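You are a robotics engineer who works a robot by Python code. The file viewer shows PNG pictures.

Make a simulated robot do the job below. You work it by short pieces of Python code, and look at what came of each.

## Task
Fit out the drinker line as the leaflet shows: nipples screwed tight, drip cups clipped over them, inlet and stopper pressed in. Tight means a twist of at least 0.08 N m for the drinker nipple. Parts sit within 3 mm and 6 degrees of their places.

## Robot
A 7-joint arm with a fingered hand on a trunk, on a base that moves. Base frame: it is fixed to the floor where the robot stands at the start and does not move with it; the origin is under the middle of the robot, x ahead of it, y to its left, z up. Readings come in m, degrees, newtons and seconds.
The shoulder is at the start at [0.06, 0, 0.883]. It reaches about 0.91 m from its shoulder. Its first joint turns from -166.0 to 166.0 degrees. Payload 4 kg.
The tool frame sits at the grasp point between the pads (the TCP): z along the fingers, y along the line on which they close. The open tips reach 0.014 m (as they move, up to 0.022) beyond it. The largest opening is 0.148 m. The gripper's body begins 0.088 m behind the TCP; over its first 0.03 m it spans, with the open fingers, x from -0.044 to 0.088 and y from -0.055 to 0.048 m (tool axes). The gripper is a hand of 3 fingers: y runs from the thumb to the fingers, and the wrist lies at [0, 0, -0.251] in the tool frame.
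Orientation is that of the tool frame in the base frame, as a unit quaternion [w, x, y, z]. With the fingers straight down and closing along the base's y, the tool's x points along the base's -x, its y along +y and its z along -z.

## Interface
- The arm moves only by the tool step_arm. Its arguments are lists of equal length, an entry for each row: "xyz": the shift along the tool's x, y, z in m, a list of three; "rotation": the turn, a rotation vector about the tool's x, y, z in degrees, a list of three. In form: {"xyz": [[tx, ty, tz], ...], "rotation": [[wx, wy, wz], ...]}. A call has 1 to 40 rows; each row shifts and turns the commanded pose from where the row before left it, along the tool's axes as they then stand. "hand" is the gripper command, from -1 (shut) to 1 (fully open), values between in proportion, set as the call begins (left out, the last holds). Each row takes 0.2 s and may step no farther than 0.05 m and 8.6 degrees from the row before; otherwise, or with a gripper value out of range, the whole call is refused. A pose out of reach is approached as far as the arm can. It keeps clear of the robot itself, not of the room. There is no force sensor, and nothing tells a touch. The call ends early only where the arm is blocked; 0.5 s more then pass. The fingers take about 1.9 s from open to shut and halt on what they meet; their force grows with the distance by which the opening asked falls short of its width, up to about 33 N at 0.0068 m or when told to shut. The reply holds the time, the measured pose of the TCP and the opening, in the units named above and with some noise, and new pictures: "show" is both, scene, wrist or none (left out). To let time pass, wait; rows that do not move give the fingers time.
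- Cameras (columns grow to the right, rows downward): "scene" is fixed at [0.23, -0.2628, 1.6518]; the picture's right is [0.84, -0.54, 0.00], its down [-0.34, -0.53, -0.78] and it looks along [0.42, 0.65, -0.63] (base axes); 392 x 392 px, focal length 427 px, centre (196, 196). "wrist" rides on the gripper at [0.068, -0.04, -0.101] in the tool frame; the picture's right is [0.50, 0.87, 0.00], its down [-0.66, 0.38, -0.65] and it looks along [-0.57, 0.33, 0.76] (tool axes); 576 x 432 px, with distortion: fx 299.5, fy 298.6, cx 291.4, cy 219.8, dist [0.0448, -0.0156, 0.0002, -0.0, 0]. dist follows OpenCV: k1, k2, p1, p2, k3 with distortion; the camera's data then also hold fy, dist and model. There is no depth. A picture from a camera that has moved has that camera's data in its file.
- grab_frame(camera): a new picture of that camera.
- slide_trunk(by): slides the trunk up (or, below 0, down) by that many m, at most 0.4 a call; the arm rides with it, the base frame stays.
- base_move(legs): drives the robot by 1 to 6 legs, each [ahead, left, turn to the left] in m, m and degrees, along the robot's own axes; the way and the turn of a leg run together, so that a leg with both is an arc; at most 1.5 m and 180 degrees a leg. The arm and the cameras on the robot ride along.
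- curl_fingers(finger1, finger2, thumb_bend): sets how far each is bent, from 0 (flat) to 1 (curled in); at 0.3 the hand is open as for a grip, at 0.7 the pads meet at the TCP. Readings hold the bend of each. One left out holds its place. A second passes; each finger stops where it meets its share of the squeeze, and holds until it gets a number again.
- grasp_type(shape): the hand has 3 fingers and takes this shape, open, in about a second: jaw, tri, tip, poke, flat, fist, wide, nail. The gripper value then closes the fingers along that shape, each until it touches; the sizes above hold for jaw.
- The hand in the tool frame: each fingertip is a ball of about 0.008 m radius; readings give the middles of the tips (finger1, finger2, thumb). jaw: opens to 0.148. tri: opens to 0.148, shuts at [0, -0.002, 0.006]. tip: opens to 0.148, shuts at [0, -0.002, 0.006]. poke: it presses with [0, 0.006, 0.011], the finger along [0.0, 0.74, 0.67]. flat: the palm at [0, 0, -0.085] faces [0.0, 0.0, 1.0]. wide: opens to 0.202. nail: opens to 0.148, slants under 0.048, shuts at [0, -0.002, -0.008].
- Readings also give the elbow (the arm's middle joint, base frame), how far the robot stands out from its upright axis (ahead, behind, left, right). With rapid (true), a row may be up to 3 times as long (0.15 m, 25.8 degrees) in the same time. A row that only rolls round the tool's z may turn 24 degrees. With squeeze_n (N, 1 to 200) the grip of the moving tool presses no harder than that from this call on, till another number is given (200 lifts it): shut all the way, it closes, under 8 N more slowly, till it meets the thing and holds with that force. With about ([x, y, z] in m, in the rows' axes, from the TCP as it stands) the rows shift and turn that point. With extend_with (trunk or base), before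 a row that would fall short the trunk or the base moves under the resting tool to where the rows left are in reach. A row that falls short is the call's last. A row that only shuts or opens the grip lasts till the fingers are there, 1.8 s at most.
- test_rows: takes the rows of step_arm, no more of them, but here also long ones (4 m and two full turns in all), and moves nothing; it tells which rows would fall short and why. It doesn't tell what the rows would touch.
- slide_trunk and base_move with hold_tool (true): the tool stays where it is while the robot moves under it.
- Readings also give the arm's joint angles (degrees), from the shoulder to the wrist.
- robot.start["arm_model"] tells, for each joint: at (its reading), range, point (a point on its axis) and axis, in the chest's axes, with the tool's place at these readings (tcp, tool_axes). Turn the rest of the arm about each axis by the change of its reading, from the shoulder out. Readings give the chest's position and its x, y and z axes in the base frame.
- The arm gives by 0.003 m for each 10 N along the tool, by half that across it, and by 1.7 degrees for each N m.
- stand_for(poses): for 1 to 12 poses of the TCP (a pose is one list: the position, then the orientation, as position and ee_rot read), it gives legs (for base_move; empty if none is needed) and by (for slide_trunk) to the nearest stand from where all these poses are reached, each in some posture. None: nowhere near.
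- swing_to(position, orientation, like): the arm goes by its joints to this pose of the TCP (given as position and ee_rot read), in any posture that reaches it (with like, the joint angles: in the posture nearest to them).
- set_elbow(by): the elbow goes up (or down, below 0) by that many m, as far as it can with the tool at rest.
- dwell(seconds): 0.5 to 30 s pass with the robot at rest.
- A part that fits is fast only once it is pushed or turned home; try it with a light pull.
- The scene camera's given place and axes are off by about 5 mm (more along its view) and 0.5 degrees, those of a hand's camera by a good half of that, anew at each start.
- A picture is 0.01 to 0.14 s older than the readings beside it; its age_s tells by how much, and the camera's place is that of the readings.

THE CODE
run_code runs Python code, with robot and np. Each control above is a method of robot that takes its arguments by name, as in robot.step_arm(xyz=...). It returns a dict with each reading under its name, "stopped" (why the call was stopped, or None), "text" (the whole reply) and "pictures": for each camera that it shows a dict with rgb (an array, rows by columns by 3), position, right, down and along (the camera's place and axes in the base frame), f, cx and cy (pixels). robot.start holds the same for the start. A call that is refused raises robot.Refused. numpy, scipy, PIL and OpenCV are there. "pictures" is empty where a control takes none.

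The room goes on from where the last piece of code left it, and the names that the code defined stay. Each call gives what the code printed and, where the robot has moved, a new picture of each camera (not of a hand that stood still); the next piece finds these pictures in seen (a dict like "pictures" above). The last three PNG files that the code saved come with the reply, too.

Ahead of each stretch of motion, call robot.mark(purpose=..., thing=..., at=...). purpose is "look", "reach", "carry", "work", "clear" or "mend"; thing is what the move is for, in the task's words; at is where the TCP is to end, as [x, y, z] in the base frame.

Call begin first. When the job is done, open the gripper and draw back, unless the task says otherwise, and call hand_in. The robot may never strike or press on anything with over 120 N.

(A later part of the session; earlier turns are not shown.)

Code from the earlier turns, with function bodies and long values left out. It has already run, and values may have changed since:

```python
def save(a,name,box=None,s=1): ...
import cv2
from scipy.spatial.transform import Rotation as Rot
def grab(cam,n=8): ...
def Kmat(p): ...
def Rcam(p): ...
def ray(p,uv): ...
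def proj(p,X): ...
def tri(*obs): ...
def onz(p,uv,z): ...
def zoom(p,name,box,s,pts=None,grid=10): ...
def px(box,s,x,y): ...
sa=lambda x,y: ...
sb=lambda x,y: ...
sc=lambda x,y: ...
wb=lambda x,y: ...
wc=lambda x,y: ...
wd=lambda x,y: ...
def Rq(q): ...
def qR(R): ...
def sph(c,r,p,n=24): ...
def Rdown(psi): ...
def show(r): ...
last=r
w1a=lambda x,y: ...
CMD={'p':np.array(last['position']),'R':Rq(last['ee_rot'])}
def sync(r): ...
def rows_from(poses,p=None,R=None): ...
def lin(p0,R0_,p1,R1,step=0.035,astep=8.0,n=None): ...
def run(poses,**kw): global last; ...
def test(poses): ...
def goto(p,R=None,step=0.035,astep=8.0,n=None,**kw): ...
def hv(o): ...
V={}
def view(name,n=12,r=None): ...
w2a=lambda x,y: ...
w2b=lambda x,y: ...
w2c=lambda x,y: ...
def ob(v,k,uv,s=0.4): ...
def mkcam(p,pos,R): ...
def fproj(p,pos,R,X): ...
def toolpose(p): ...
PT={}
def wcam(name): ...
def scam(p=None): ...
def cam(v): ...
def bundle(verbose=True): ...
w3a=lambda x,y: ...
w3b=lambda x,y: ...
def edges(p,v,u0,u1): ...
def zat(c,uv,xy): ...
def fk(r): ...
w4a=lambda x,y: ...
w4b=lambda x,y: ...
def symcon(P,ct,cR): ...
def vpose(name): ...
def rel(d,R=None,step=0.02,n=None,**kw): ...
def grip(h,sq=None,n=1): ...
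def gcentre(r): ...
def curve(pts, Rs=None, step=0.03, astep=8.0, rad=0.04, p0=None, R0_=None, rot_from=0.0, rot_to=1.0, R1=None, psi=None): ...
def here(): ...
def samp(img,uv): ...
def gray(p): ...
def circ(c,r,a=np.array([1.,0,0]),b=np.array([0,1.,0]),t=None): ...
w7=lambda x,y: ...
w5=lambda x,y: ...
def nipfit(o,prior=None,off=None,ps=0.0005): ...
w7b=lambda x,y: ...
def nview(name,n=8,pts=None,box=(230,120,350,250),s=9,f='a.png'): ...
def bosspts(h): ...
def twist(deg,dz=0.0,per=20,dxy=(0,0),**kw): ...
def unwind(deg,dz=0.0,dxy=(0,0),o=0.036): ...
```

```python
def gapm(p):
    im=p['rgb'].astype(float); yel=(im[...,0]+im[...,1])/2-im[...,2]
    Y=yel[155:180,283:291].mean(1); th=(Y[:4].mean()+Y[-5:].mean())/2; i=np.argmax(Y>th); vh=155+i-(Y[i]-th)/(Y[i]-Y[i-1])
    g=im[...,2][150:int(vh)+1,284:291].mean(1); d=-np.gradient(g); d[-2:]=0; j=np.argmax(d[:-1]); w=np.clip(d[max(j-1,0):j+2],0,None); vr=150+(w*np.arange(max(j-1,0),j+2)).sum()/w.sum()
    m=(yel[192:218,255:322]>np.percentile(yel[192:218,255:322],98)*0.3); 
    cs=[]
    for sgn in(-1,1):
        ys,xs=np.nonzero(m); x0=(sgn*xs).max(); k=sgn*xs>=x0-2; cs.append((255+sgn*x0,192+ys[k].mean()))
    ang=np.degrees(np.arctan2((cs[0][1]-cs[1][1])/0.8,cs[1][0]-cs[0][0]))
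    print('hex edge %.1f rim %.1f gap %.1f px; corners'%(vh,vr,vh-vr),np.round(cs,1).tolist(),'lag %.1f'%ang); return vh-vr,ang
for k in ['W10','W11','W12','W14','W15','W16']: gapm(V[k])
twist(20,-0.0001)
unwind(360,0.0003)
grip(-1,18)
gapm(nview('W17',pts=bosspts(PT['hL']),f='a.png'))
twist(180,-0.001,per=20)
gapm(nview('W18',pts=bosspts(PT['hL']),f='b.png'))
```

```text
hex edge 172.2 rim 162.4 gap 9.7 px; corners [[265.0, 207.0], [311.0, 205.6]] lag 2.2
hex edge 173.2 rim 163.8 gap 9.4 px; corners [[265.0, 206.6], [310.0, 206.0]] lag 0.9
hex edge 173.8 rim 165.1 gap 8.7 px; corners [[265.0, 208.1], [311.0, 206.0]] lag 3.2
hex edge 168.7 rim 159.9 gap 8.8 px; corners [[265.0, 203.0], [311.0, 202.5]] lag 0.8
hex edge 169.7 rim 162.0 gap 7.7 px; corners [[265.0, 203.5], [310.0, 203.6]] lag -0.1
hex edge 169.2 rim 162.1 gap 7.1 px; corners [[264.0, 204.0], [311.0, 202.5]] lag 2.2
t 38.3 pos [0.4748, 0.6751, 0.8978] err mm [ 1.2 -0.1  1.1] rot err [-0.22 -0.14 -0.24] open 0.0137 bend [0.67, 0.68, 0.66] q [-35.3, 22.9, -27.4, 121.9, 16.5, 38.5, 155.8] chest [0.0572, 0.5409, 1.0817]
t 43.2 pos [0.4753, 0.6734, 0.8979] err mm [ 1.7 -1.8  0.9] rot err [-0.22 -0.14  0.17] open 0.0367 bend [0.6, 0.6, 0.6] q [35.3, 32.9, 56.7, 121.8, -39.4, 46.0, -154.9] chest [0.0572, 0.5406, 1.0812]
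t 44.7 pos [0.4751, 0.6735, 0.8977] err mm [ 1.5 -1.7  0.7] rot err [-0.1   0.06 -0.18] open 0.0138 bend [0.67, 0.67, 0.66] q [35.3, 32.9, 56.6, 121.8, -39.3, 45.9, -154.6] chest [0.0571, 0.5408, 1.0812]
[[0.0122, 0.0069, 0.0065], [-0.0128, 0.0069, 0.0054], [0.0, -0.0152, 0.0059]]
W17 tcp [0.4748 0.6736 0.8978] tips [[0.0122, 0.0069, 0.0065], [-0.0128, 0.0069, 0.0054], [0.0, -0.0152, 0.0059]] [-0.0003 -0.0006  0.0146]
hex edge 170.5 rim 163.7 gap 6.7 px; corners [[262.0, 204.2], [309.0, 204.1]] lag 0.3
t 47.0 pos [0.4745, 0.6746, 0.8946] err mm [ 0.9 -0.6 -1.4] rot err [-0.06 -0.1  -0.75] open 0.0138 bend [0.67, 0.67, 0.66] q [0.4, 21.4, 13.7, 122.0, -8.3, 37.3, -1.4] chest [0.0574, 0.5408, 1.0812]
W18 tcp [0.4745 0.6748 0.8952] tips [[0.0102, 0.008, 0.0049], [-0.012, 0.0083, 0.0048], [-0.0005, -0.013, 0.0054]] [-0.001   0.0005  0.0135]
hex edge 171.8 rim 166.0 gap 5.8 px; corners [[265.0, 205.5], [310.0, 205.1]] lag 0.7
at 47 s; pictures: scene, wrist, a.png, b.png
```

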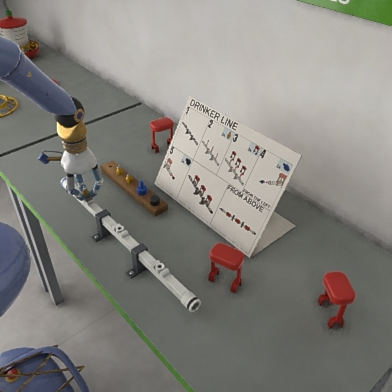

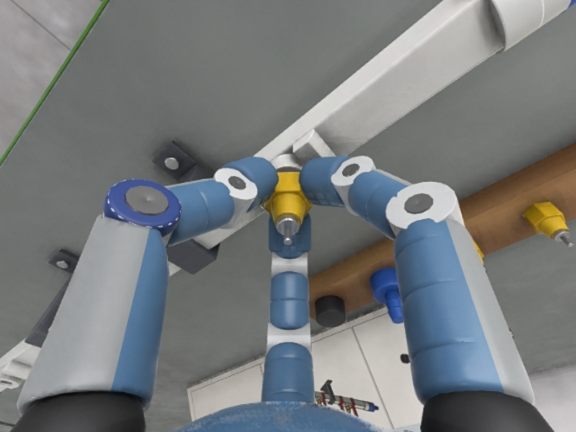

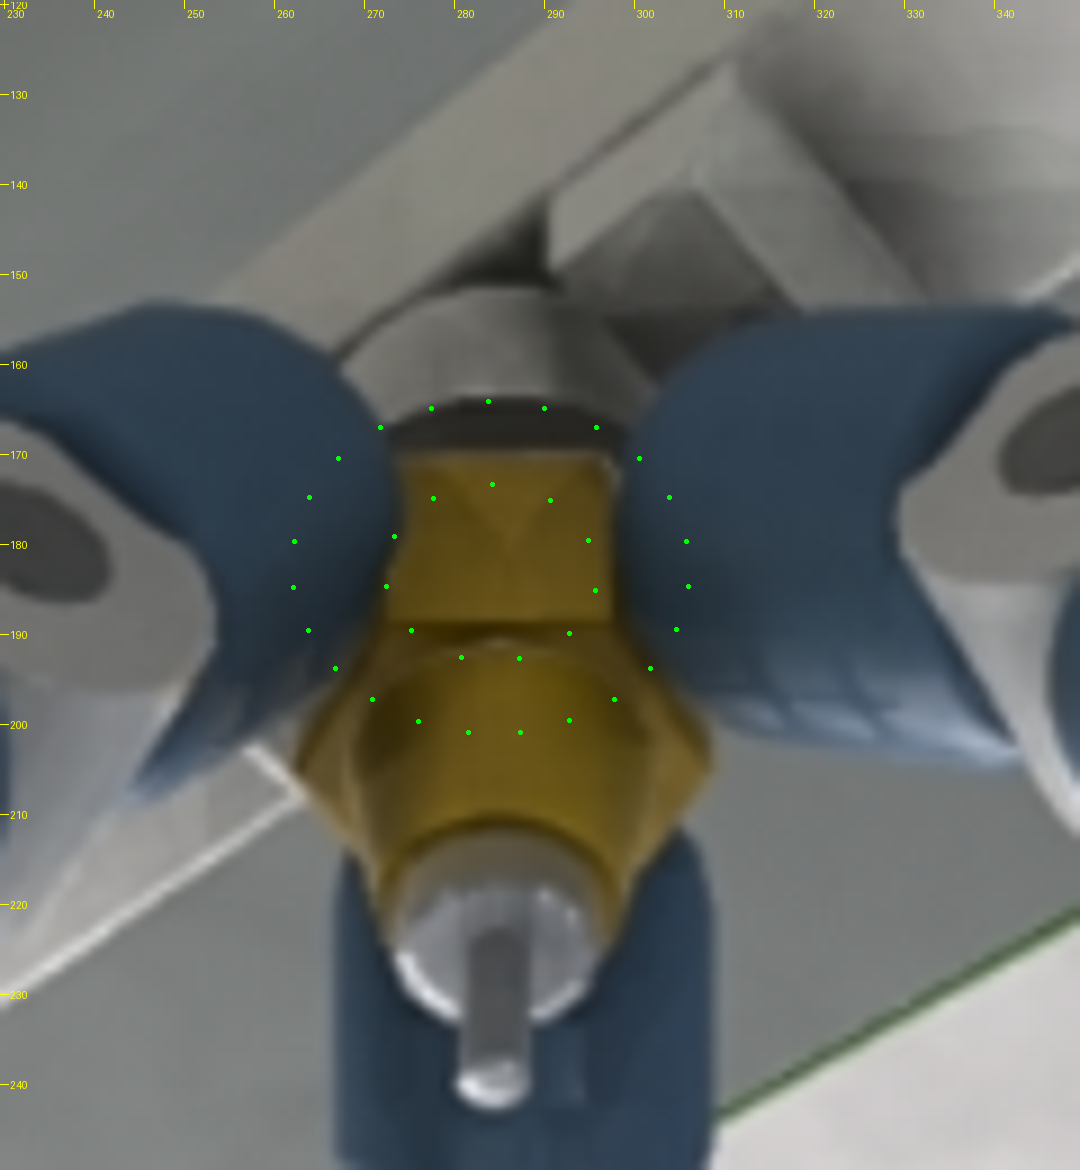

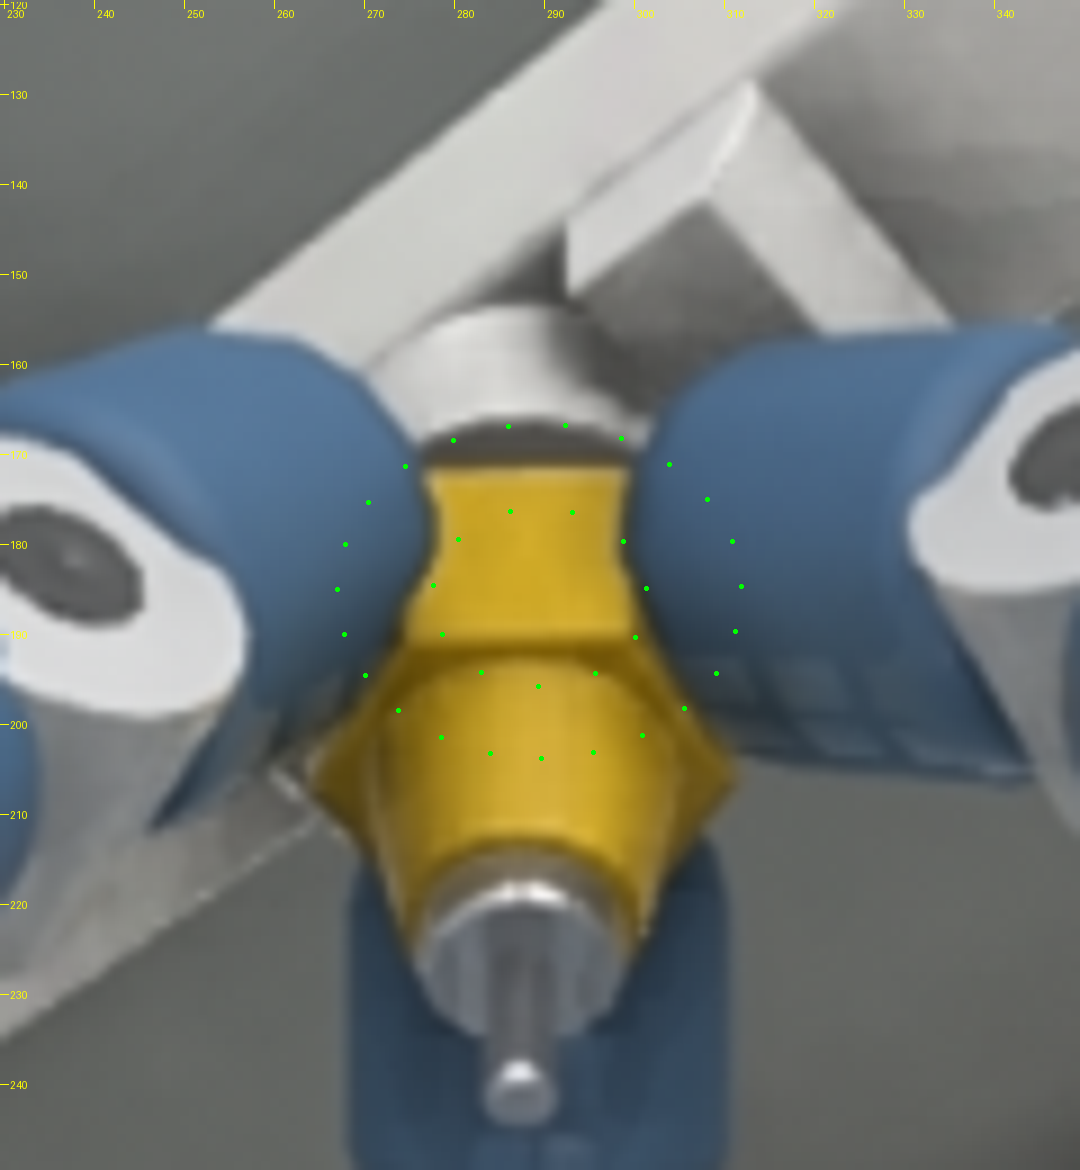

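```python
twist(180,0.0,per=20)
gapm(nview('W19',pts=bosspts(PT['hL']),f='a.png'))
```

```text
t 49.7 pos [0.4754, 0.6742, 0.8969] err mm [ 1.8 -1.   0.9] rot err [0.16 0.04 0.07] open 0.0137 bend [0.67, 0.67, 0.66] q [-35.1, 23.3, -27.5, 121.7, 17.2, 38.7, 154.8] chest [0.0573, 0.5407, 1.0812]
W19 tcp [0.475  0.6742 0.8968] tips [[0.0119, 0.0082, 0.0052], [-0.0121, 0.0084, 0.0063], [-0.0005, -0.0138, 0.0046]] [-0.0002  0.0005  0.0143]
hex edge 170.7 rim 165.3 gap 5.3 px; corners [[265.0, 204.6], [311.0, 204.5]] lag 0.1
at 50 s; pictures: scene, wrist, a.png
```

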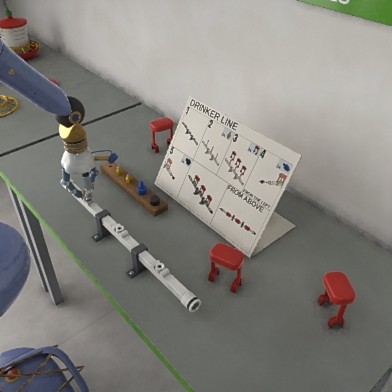

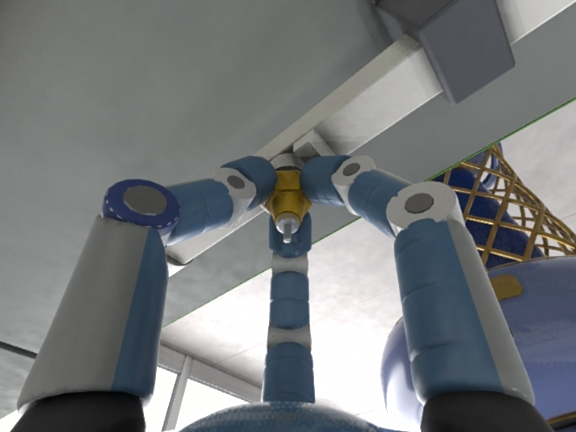

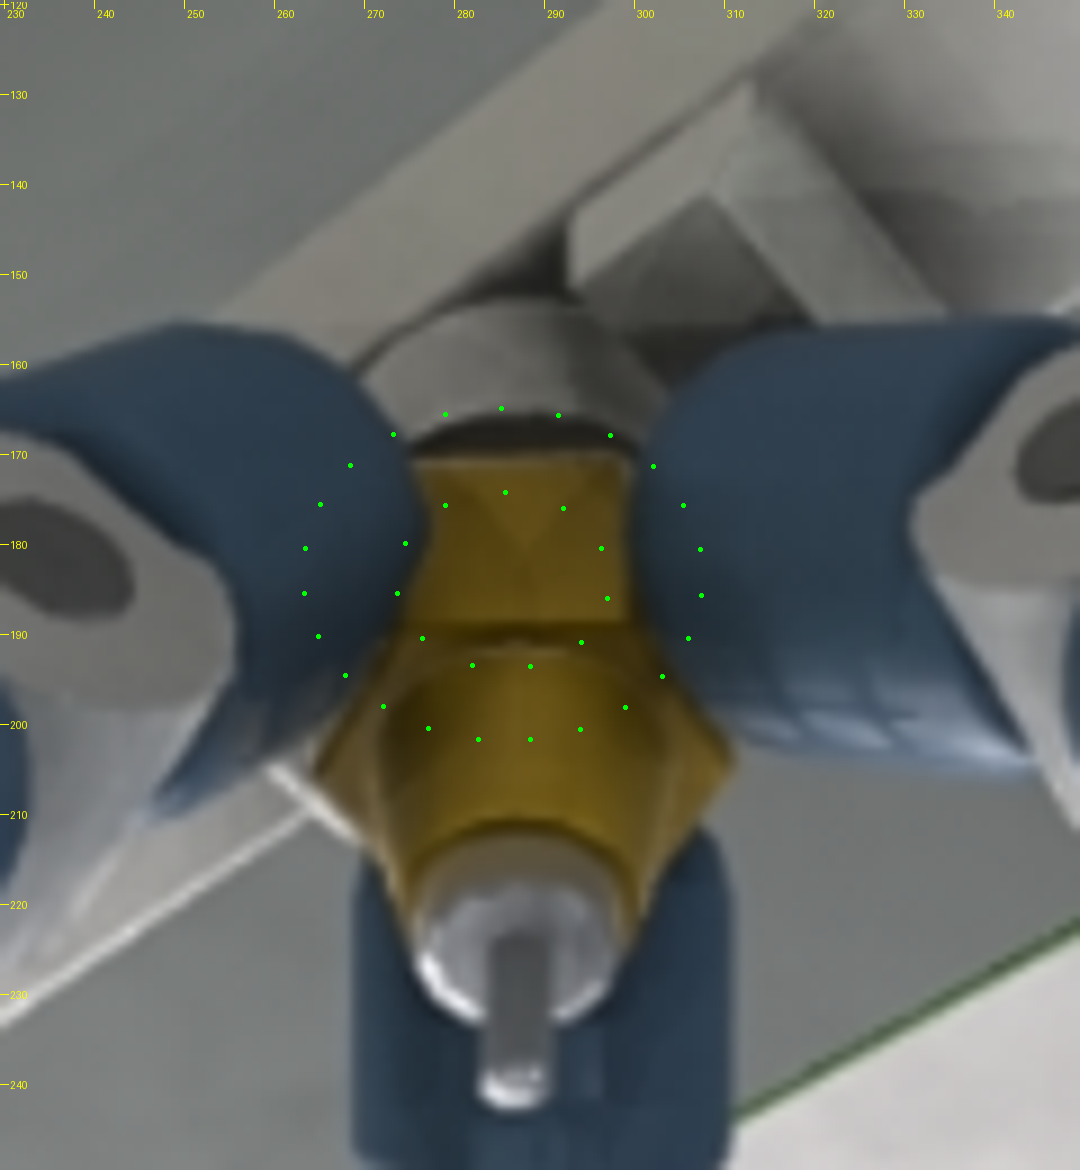

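```python
unwind(360,0.0003,(0,0.0008))
grip(-1,18)
gapm(nview('W20',pts=bosspts(PT['hL']),f='a.png'))
twist(200,-0.0006,per=20)
gapm(nview('W21',pts=bosspts(PT['hL']),f='b.png'))
```

```text
t 54.6 pos [0.4746, 0.6766, 0.8981] err mm [1.  0.6 1.8] rot err [-0.2   0.12  0.07] open 0.036 bend [0.6, 0.6, 0.6] q [34.6, 32.8, 56.1, 121.4, -38.7, 46.2, -155.2] chest [0.057, 0.5408, 1.0815]
t 56.1 pos [0.4761, 0.6768, 0.8978] err mm [2.5 0.8 1.5] rot err [-0.2   0.12  0.07] open 0.0122 bend [0.66, 0.67, 0.67] q [34.4, 32.8, 56.0, 121.5, -38.8, 46.0, -155.0] chest [0.0572, 0.5407, 1.0814]
[[0.0129, 0.0081, 0.006], [-0.0113, 0.0071, 0.0056], [0.0003, -0.0135, 0.0065]]
W20 tcp [0.4756 0.6768 0.8985] tips [[0.0129, 0.0081, 0.006], [-0.0113, 0.0071, 0.0056], [0.0003, -0.0135, 0.0065]] [0.0011 0.0005 0.014 ]
hex edge 167.1 rim 161.8 gap 5.3 px; corners [[267.0, 201.7], [312.0, 200.9]] lag 1.3
t 58.5 pos [0.4754, 0.6752, 0.8964] err mm [ 1.8 -0.8  0.7] rot err [-0.25  0.06 -0.24] open 0.0122 bend [0.67, 0.68, 0.67] q [-4.2, 21.4, 8.5, 121.5, -5.3, 37.6, 15.4] chest [0.057, 0.5403, 1.0815]
W21 tcp [0.4754 0.6747 0.8966] tips [[0.0119, 0.0073, 0.0057], [-0.0117, 0.0066, 0.0046], [0.0003, -0.0135, 0.0065]] [0.0003 0.0001 0.0136]
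hex edge 167.9 rim 164.1 gap 3.8 px; corners [[266.0, 202.5], [310.0, 201.4]] lag 1.7
at 59 s; pictures: scene, wrist, a.png, b.png
```

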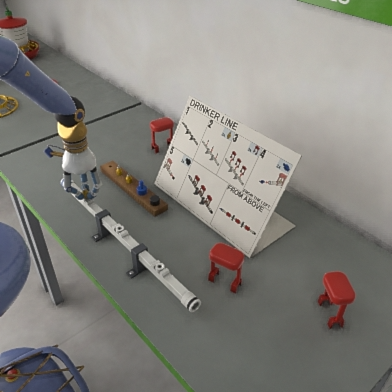

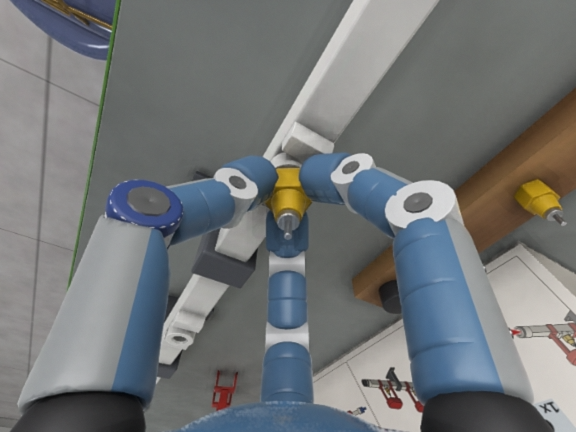

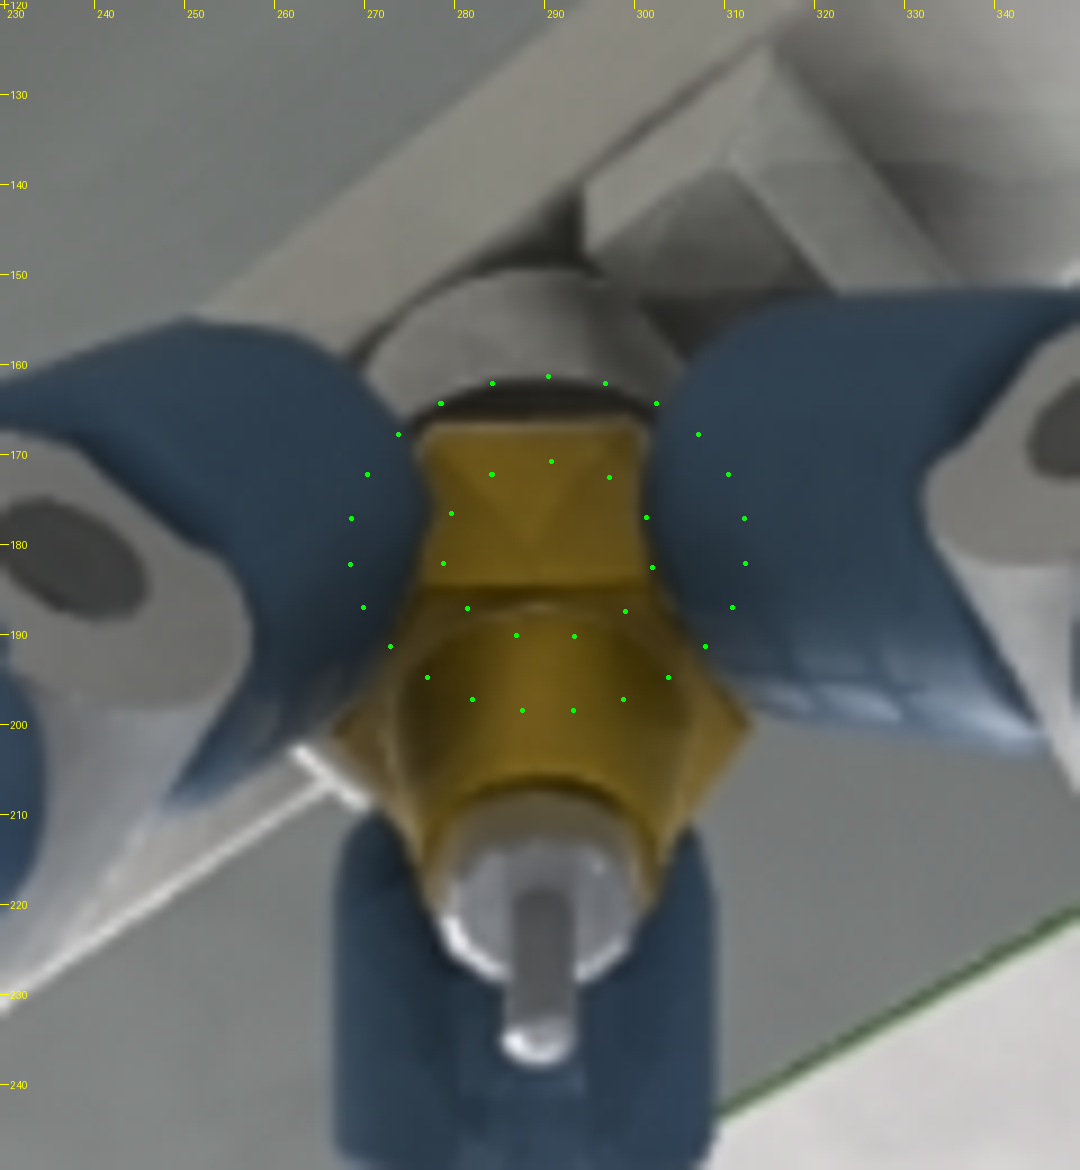

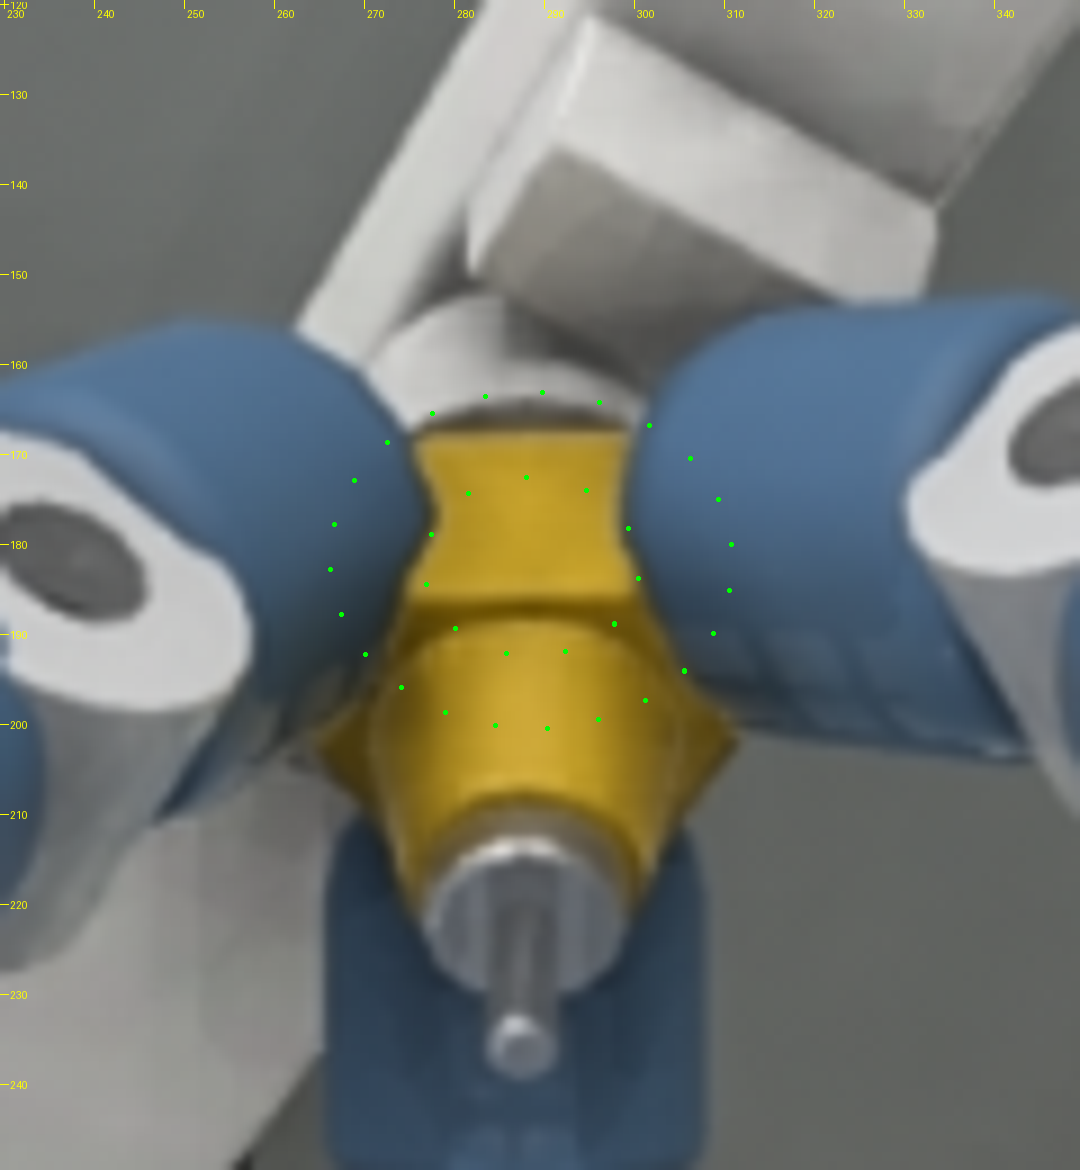

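```python
tot=1270
for i in range(4):
    twist(40,0,per=14); tot+=40
    g,a=gapm(nview('T%d'%tot,n=5,f='a.png' if i%2 else 'b.png')); print('total',tot)
    if abs(a)>5 or last['opening']>0.0155: break
print([l for l in last['text'].split('\n') if 'allow' in l])
```

```text
t 59.6 pos [0.4748, 0.6747, 0.8969] err mm [ 1.2 -1.3  1.2] rot err [-0.31  0.09 -0.08] open 0.0122 bend [0.67, 0.67, 0.67] q [-12.4, 21.0, -0.8, 121.7, -0.2, 37.4, 50.8] chest [0.0571, 0.5405, 1.0814]
T1310 tcp [0.4748 0.675  0.8973] tips [[0.013, 0.0068, 0.0056], [-0.0115, 0.0074, 0.005], [0.0001, -0.0127, 0.0056]] [0.0006 0.001  0.0137]
hex edge 167.8 rim 164.3 gap 3.5 px; corners [[267.0, 202.3], [310.0, 201.9]] lag 0.6
total 1310
t 60.7 pos [0.4747, 0.6752, 0.8968] err mm [ 1.1 -0.8  1.1] rot err [ 0.09  0.13 -0.24] open 0.0122 bend [0.67, 0.67, 0.67] q [-19.9, 21.4, -9.7, 121.6, 5.9, 37.6, 85.5] chest [0.057, 0.5405, 1.0814]
T1350 tcp [0.4744 0.6753 0.897 ] tips [[0.013, 0.0068, 0.0056], [-0.0115, 0.0074, 0.005], [0.0001, -0.0127, 0.0056]] [0.0006 0.001  0.0137]
hex edge 168.0 rim 164.2 gap 3.8 px; corners [[266.0, 202.8], [311.0, 202.2]] lag 1.0
total 1350
t 61.8 pos [0.4745, 0.675, 0.8975] err mm [ 0.9 -1.   1.8] rot err [-0.09  0.13 -0.32] open 0.0123 bend [0.67, 0.68, 0.67] q [-28.0, 22.1, -18.9, 121.6, 11.4, 38.1, 120.6] chest [0.0572, 0.5407, 1.0815]
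T1390 tcp [0.4739 0.6752 0.8969] tips [[0.013, 0.0068, 0.0056], [-0.0104, 0.0062, 0.005], [0.0001, -0.0127, 0.0056]] [0.0015 0.0005 0.0132]
hex edge 167.5 rim 163.9 gap 3.6 px; corners [[266.0, 202.7], [311.0, 201.4]] lag 2.1
total 1390
t 63.5 pos [0.4741, 0.6772, 0.8968] err mm [0.5 1.2 1.1] rot err [-0.26  0.02 -0.02] open 0.0128 bend [0.66, 0.68, 0.67] q [-36.3, 23.4, -28.4, 121.6, 17.1, 38.9, 155.3] chest [0.0574, 0.5408, 1.0814]
T1430 tcp [0.474  0.677  0.8971] tips [[0.0137, 0.0067, 0.0057], [-0.011, 0.0071, 0.006], [0.0001, -0.0127, 0.0056]] [0.0012 0.001  0.0137]
hex edge 166.2 rim 162.6 gap 3.5 px; corners [[268.0, 202.5], [312.0, 199.5]] lag 4.8
total 1430
["joints allow a turn about the tool's z of: [60.0, -360.0]"]
at 64 s; pictures: scene, wrist, b.png, a.png
```

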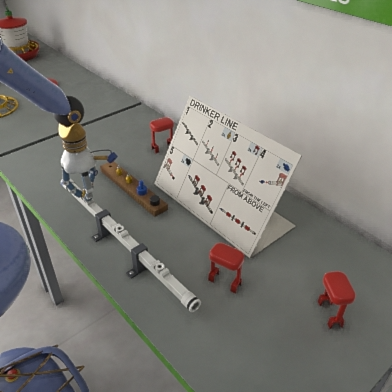

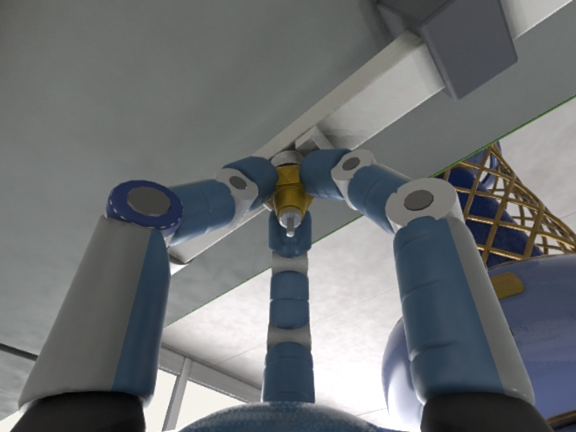

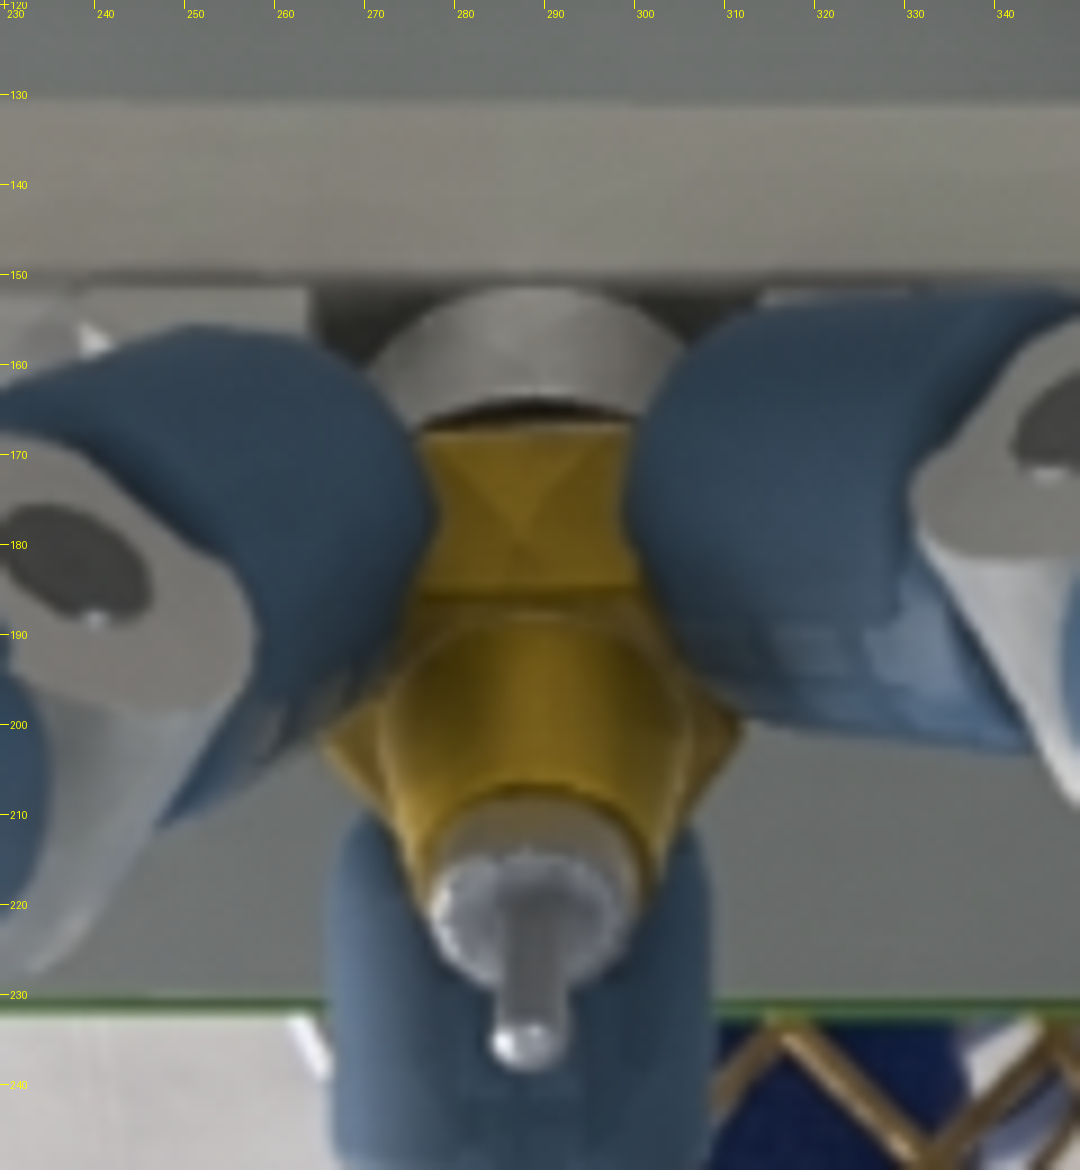

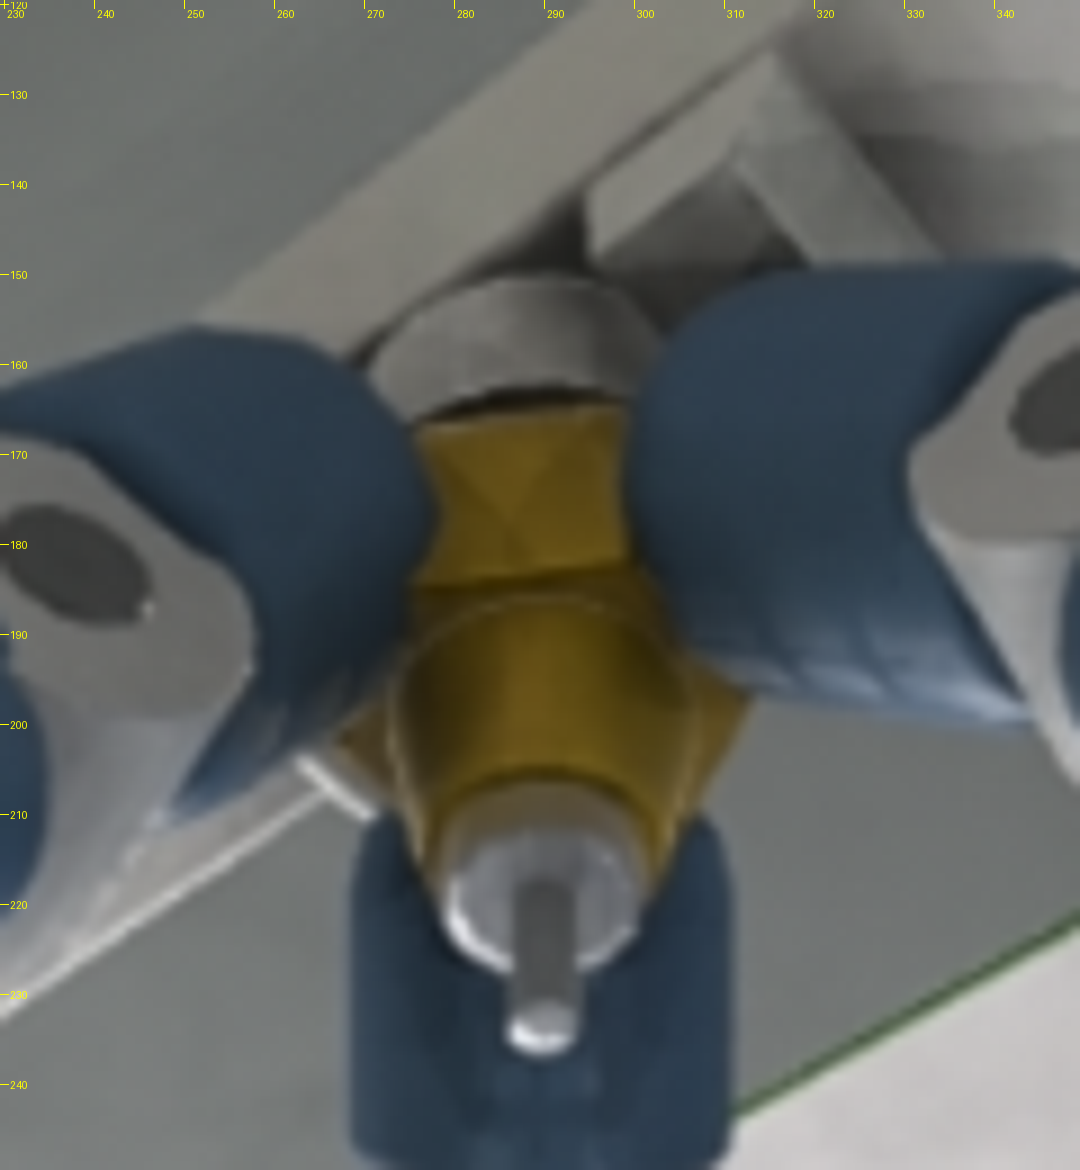

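```python
twist(25,0,per=9); tot+=25
g,a=gapm(nview('T%d'%tot,n=8))
print([l for l in last['text'].split('\n') if 'allow' in l])
```

```text
t 64.5 pos [0.4745, 0.6774, 0.8967] err mm [0.9 1.4 1. ] rot err [-0.25  0.07  0.3 ] open 0.0123 bend [0.66, 0.68, 0.67] q [-47.5, 26.9, -42.1, 121.5, 27.3, 41.2, 171.0] chest [0.0573, 0.5419, 1.082]
T1455 tcp [0.4749 0.6766 0.897 ] tips [[0.0152, 0.0052, 0.0063], [-0.01, 0.0081, 0.005], [0.0001, -0.0127, 0.0056]] [0.0018 0.001  0.0137]
hex edge 165.7 rim 161.7 gap 4.0 px; corners [[268.0, 202.5], [312.0, 197.9]] lag 7.4
["joints allow a turn about the tool's z of: [30.0, -360.0]"]
at 64 s; pictures: scene, wrist, a.png
```

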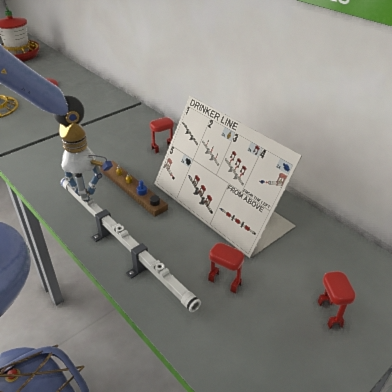

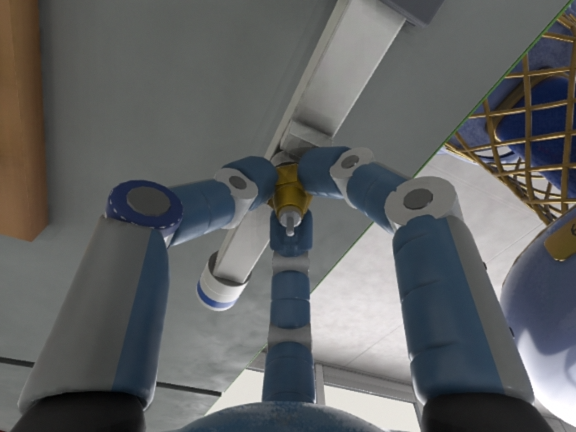

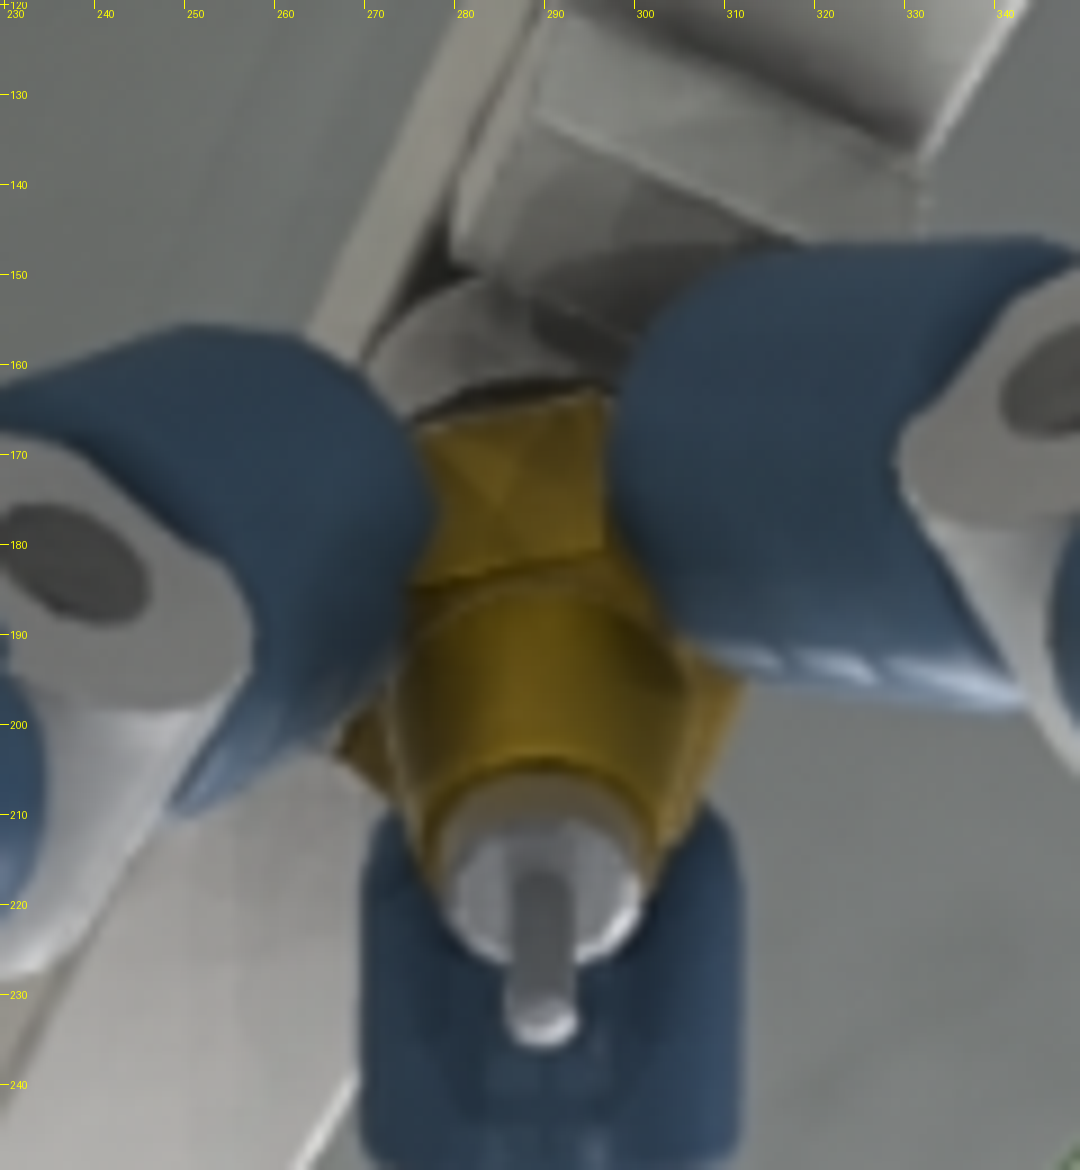

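```python
def edgeang(p):
    im=p['rgb'].astype(float); yel=(im[...,0]+im[...,1])/2-im[...,2]; out=[]
    for u in range(279,296):
        Y=yel[155:178,u]; th=(Y[:4].mean()+Y[-5:].mean())/2; i=np.argmax(Y>th); out.append(155+i-(Y[i]-th)/(Y[i]-Y[i-1]))
    s=np.polyfit(np.arange(279,296),out,1)[0]; return round(float(np.degrees(np.arctan(-s/0.85))),1)
print([(k,edgeang(V[k])) for k in ['W19','W20','W21','T1310','T1350','T1390','T1430','T1455']])
twist(22,0,per=8); tot+=22
p=nview('T%d'%tot,n=8); print(edgeang(p))
print([l for l in last['text'].split('\n') if 'allow' in l])
```

```text
[('W19', 1.1), ('W20', 0.1), ('W21', 0.2), ('T1310', 0.0), ('T1350', 4.4), ('T1390', -1.0), ('T1430', 6.0), ('T1455', 11.5)]
t 65.6 pos [0.4764, 0.6789, 0.897] err mm [2.8 2.9 1.3] rot err [ 0.13 -0.19  0.59] open 0.0124 bend [0.66, 0.69, 0.67] q [-66.1, 42.3, -68.8, 121.6, 51.7, 53.4, 172.2] chest [0.0575, 0.542, 1.0822]
T1477 tcp [0.4757 0.6787 0.8973] tips [[0.0177, 0.0026, 0.006], [-0.0067, 0.0088, 0.0049], [0.0002, -0.0141, 0.0065]] [ 0.0037 -0.0005  0.0136]
-29.4
["joints allow a turn about the tool's z of: [10.0, -360.0]"]
at 66 s; pictures: scene, wrist, a.png
```

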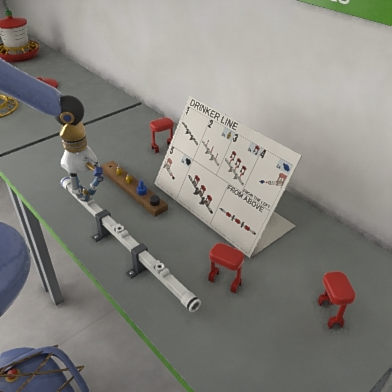

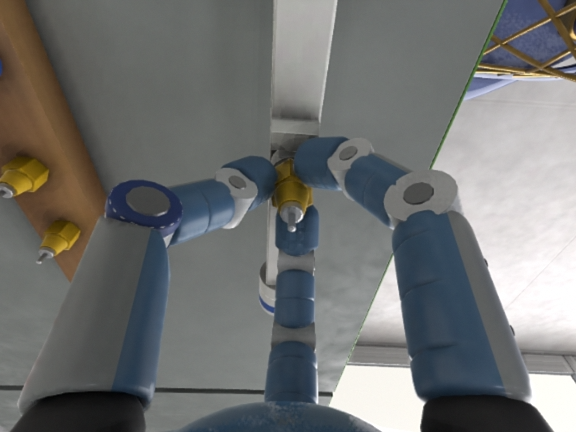

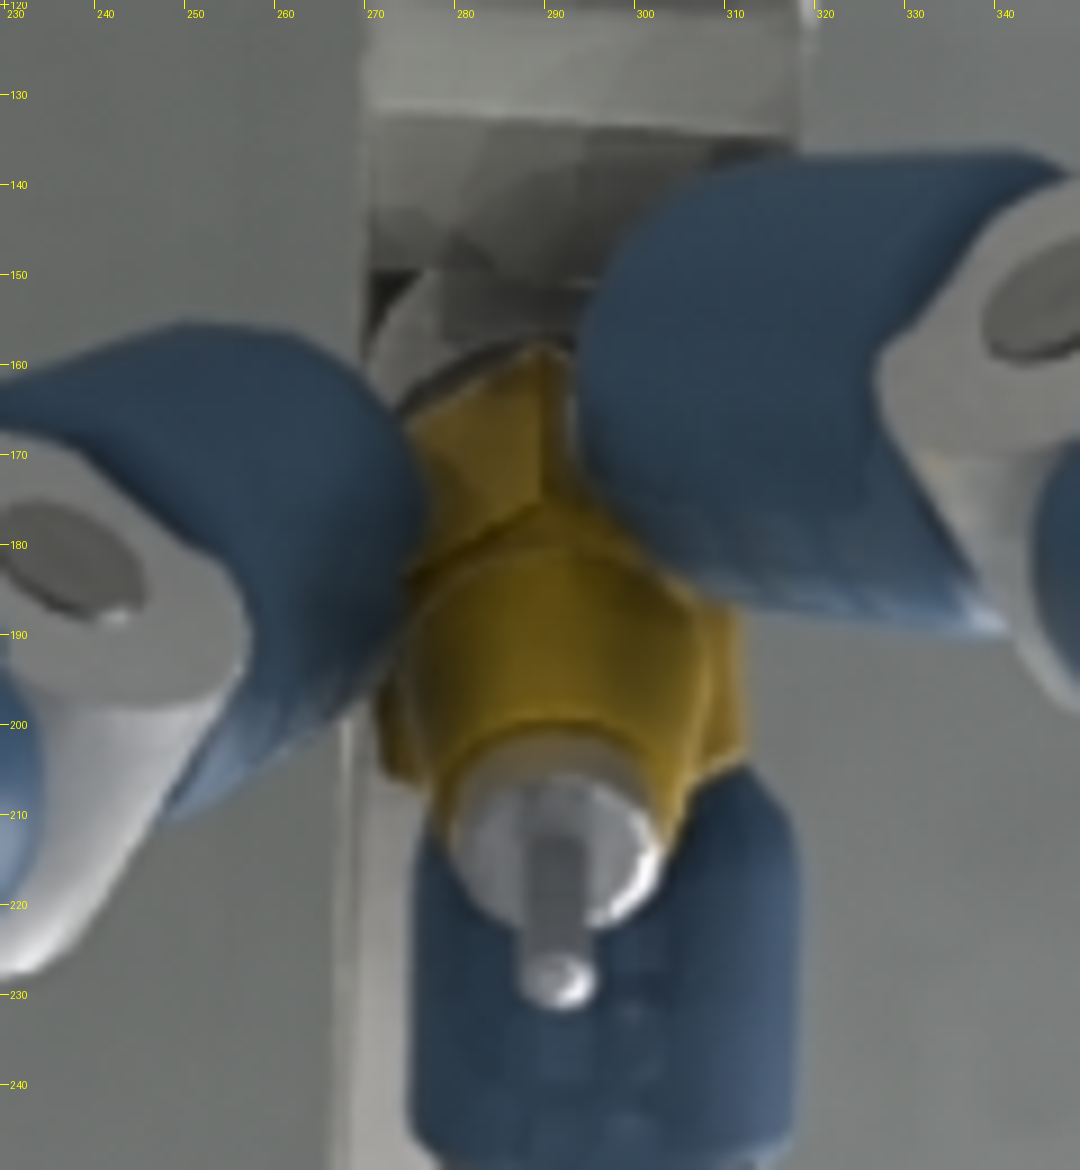

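```python
robot.mark(purpose='clear',thing='drinker nipple',at=[0.4755,0.676,0.897])
grip(hv(0.040))
nview('L_open',n=10)
def register(pa,pb,boxes):
    A=cv2.cvtColor(pa['rgb'],cv2.COLOR_RGB2GRAY);B=cv2.cvtColor(pb['rgb'],cv2.COLOR_RGB2GRAY)
    m=np.zeros_like(A)
    for b in boxes: m[b[1]:b[3],b[0]:b[2]]=255
    p0=cv2.goodFeaturesToTrack(A,60,0.03,6,mask=m); p1,ok,_=cv2.calcOpticalFlowPyrLK(A,B,p0,None,winSize=(15,15),maxLevel=2)
    return p0[ok[:,0]>0,0],p1[ok[:,0]>0,0]
a,b=register(V['T1477'],V['L_open'],[(0,150,85,270),(480,0,576,110),(265,0,345,130),(190,375,255,398),(325,330,385,398),(500,330,576,400)])
for u,v in zip(a,b): print(np.round(u),np.round(v-u,1),end=' | ')
print(V['T1477']['right'],V['L_open']['right'])
```

```text
t 67.9 pos [0.4734, 0.6763, 0.8972] err mm [-0.2  0.3  1.5] rot err [-0.16  0.03  0.18] open 0.0408 bend [0.59, 0.59, 0.59] q [-66.1, 42.4, -68.9, 121.9, 51.6, 53.4, 172.6] chest [0.0568, 0.5415, 1.0822]
[[0.0236, 0.0146, 0.0055], [-0.0241, 0.0146, 0.006], [-0.0003, -0.0274, 0.0054]]
L_open tcp [0.4734 0.6758 0.897 ] tips [[0.0236, 0.0146, 0.0055], [-0.0241, 0.0146, 0.006], [-0.0003, -0.0274, 0.0054]] [-0.0003  0.0004  0.0278]
[570.  52.] [-1.5 -2. ] | [331. 395.] [1.6 0.7] | [572.  32.] [-1.4 -2.4] | [550.  19.] [-1.9 -1.9] | [497.  74.] [-1.3 -1.3] | [552.  66.] [-1.2 -2. ] | [528. 374.] [10.9 -1.8] | [346. 366.] [1.2 0. ] | [499.  45.] [-1.5 -1.3] | [ 52. 255.] [ -1.3 -23.5] | [ 17. 193.] [-1.   6.3] | [ 41. 262.] [ -7.6 -14.3] | [483.  54.] [-6.6  1.6] | [  5. 192.] [-0.9  6.5] | [513.  75.] [-1.5 -1.7] | [ 46. 254.] [  2.5 -22.7] | [544.  68.] [-1.2 -2. ] | [565.  71.] [-1.  -2.2] | [ 11. 191.] [-1.   6.4] | [356. 345.] [ 0.9 -0.2] | [349. 360.] [ 1.1 -0. ] | [501.  80.] [-1.4 -1.3] | [574.  38.] [-1.4 -2.3] | [480.  63.] [-5.  -1.3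] | [524. 399.] [11.5 11. ] | [514. 334.] [17.9 -3.5] | [557.  15.] [-1.7 -2.1] | [523.  74.] [-1.6 -1.8] | [558.  77.] [-0.9 -2. ] | [ 47. 171.] [-1.2  5.6] | [522. 353.] [16.2 -0.3] | [504.  74.] [-1.4 -1.4] | [535.  72.] [-1.2 -1.9] | [ 68. 242.] [-16.1  19.2] | [320. 122.] [  9.4 -34. ] | [ 68. 249.] [-24.1   4.9] | [ 33. 190.] [-1.3  6.3] | [573.  72.] [-0.9 -2.3] | [549.  76.] [-1.1 -1.9] | [564. 357.] [ 4.2 -1.6] | [519.  35.] [-2.7 -1.1] | [529. 395.] [12.1 10.6] | [574.   7.] [-2.6 -1.9] | [ 55. 248.] [ 42.5 -12.6] | [533.  28.] [ 4.8 -5.2] | [564.   5.] [-2.3 -1.8] | [357. 337.] [0.6 0.1] | [ 40. 254.] [-8.4 -8.9] | [ 59. 234.] [33.1 54.1] | [361. 331.] [0.1 0.5] | [507.  43.] [-1.6 -1.5] | [505. 392.] [9.8 4.7] | [ 19. 169.] [-1.5  6.3] | [ 14. 185.] [-1.5  6. ] | [271. 119.] [-7.4  5.4] | [ 46. 180.] [-1.1  5.7] | [ 35. 181.] [-1.2  6. ] | [ 27. 176.] [-1.4  6.1] | [-0.9753 -0.2205 -0.0039] [-0.9779 -0.209   0.0003]
at 68 s; pictures: scene, wrist, a.png
```

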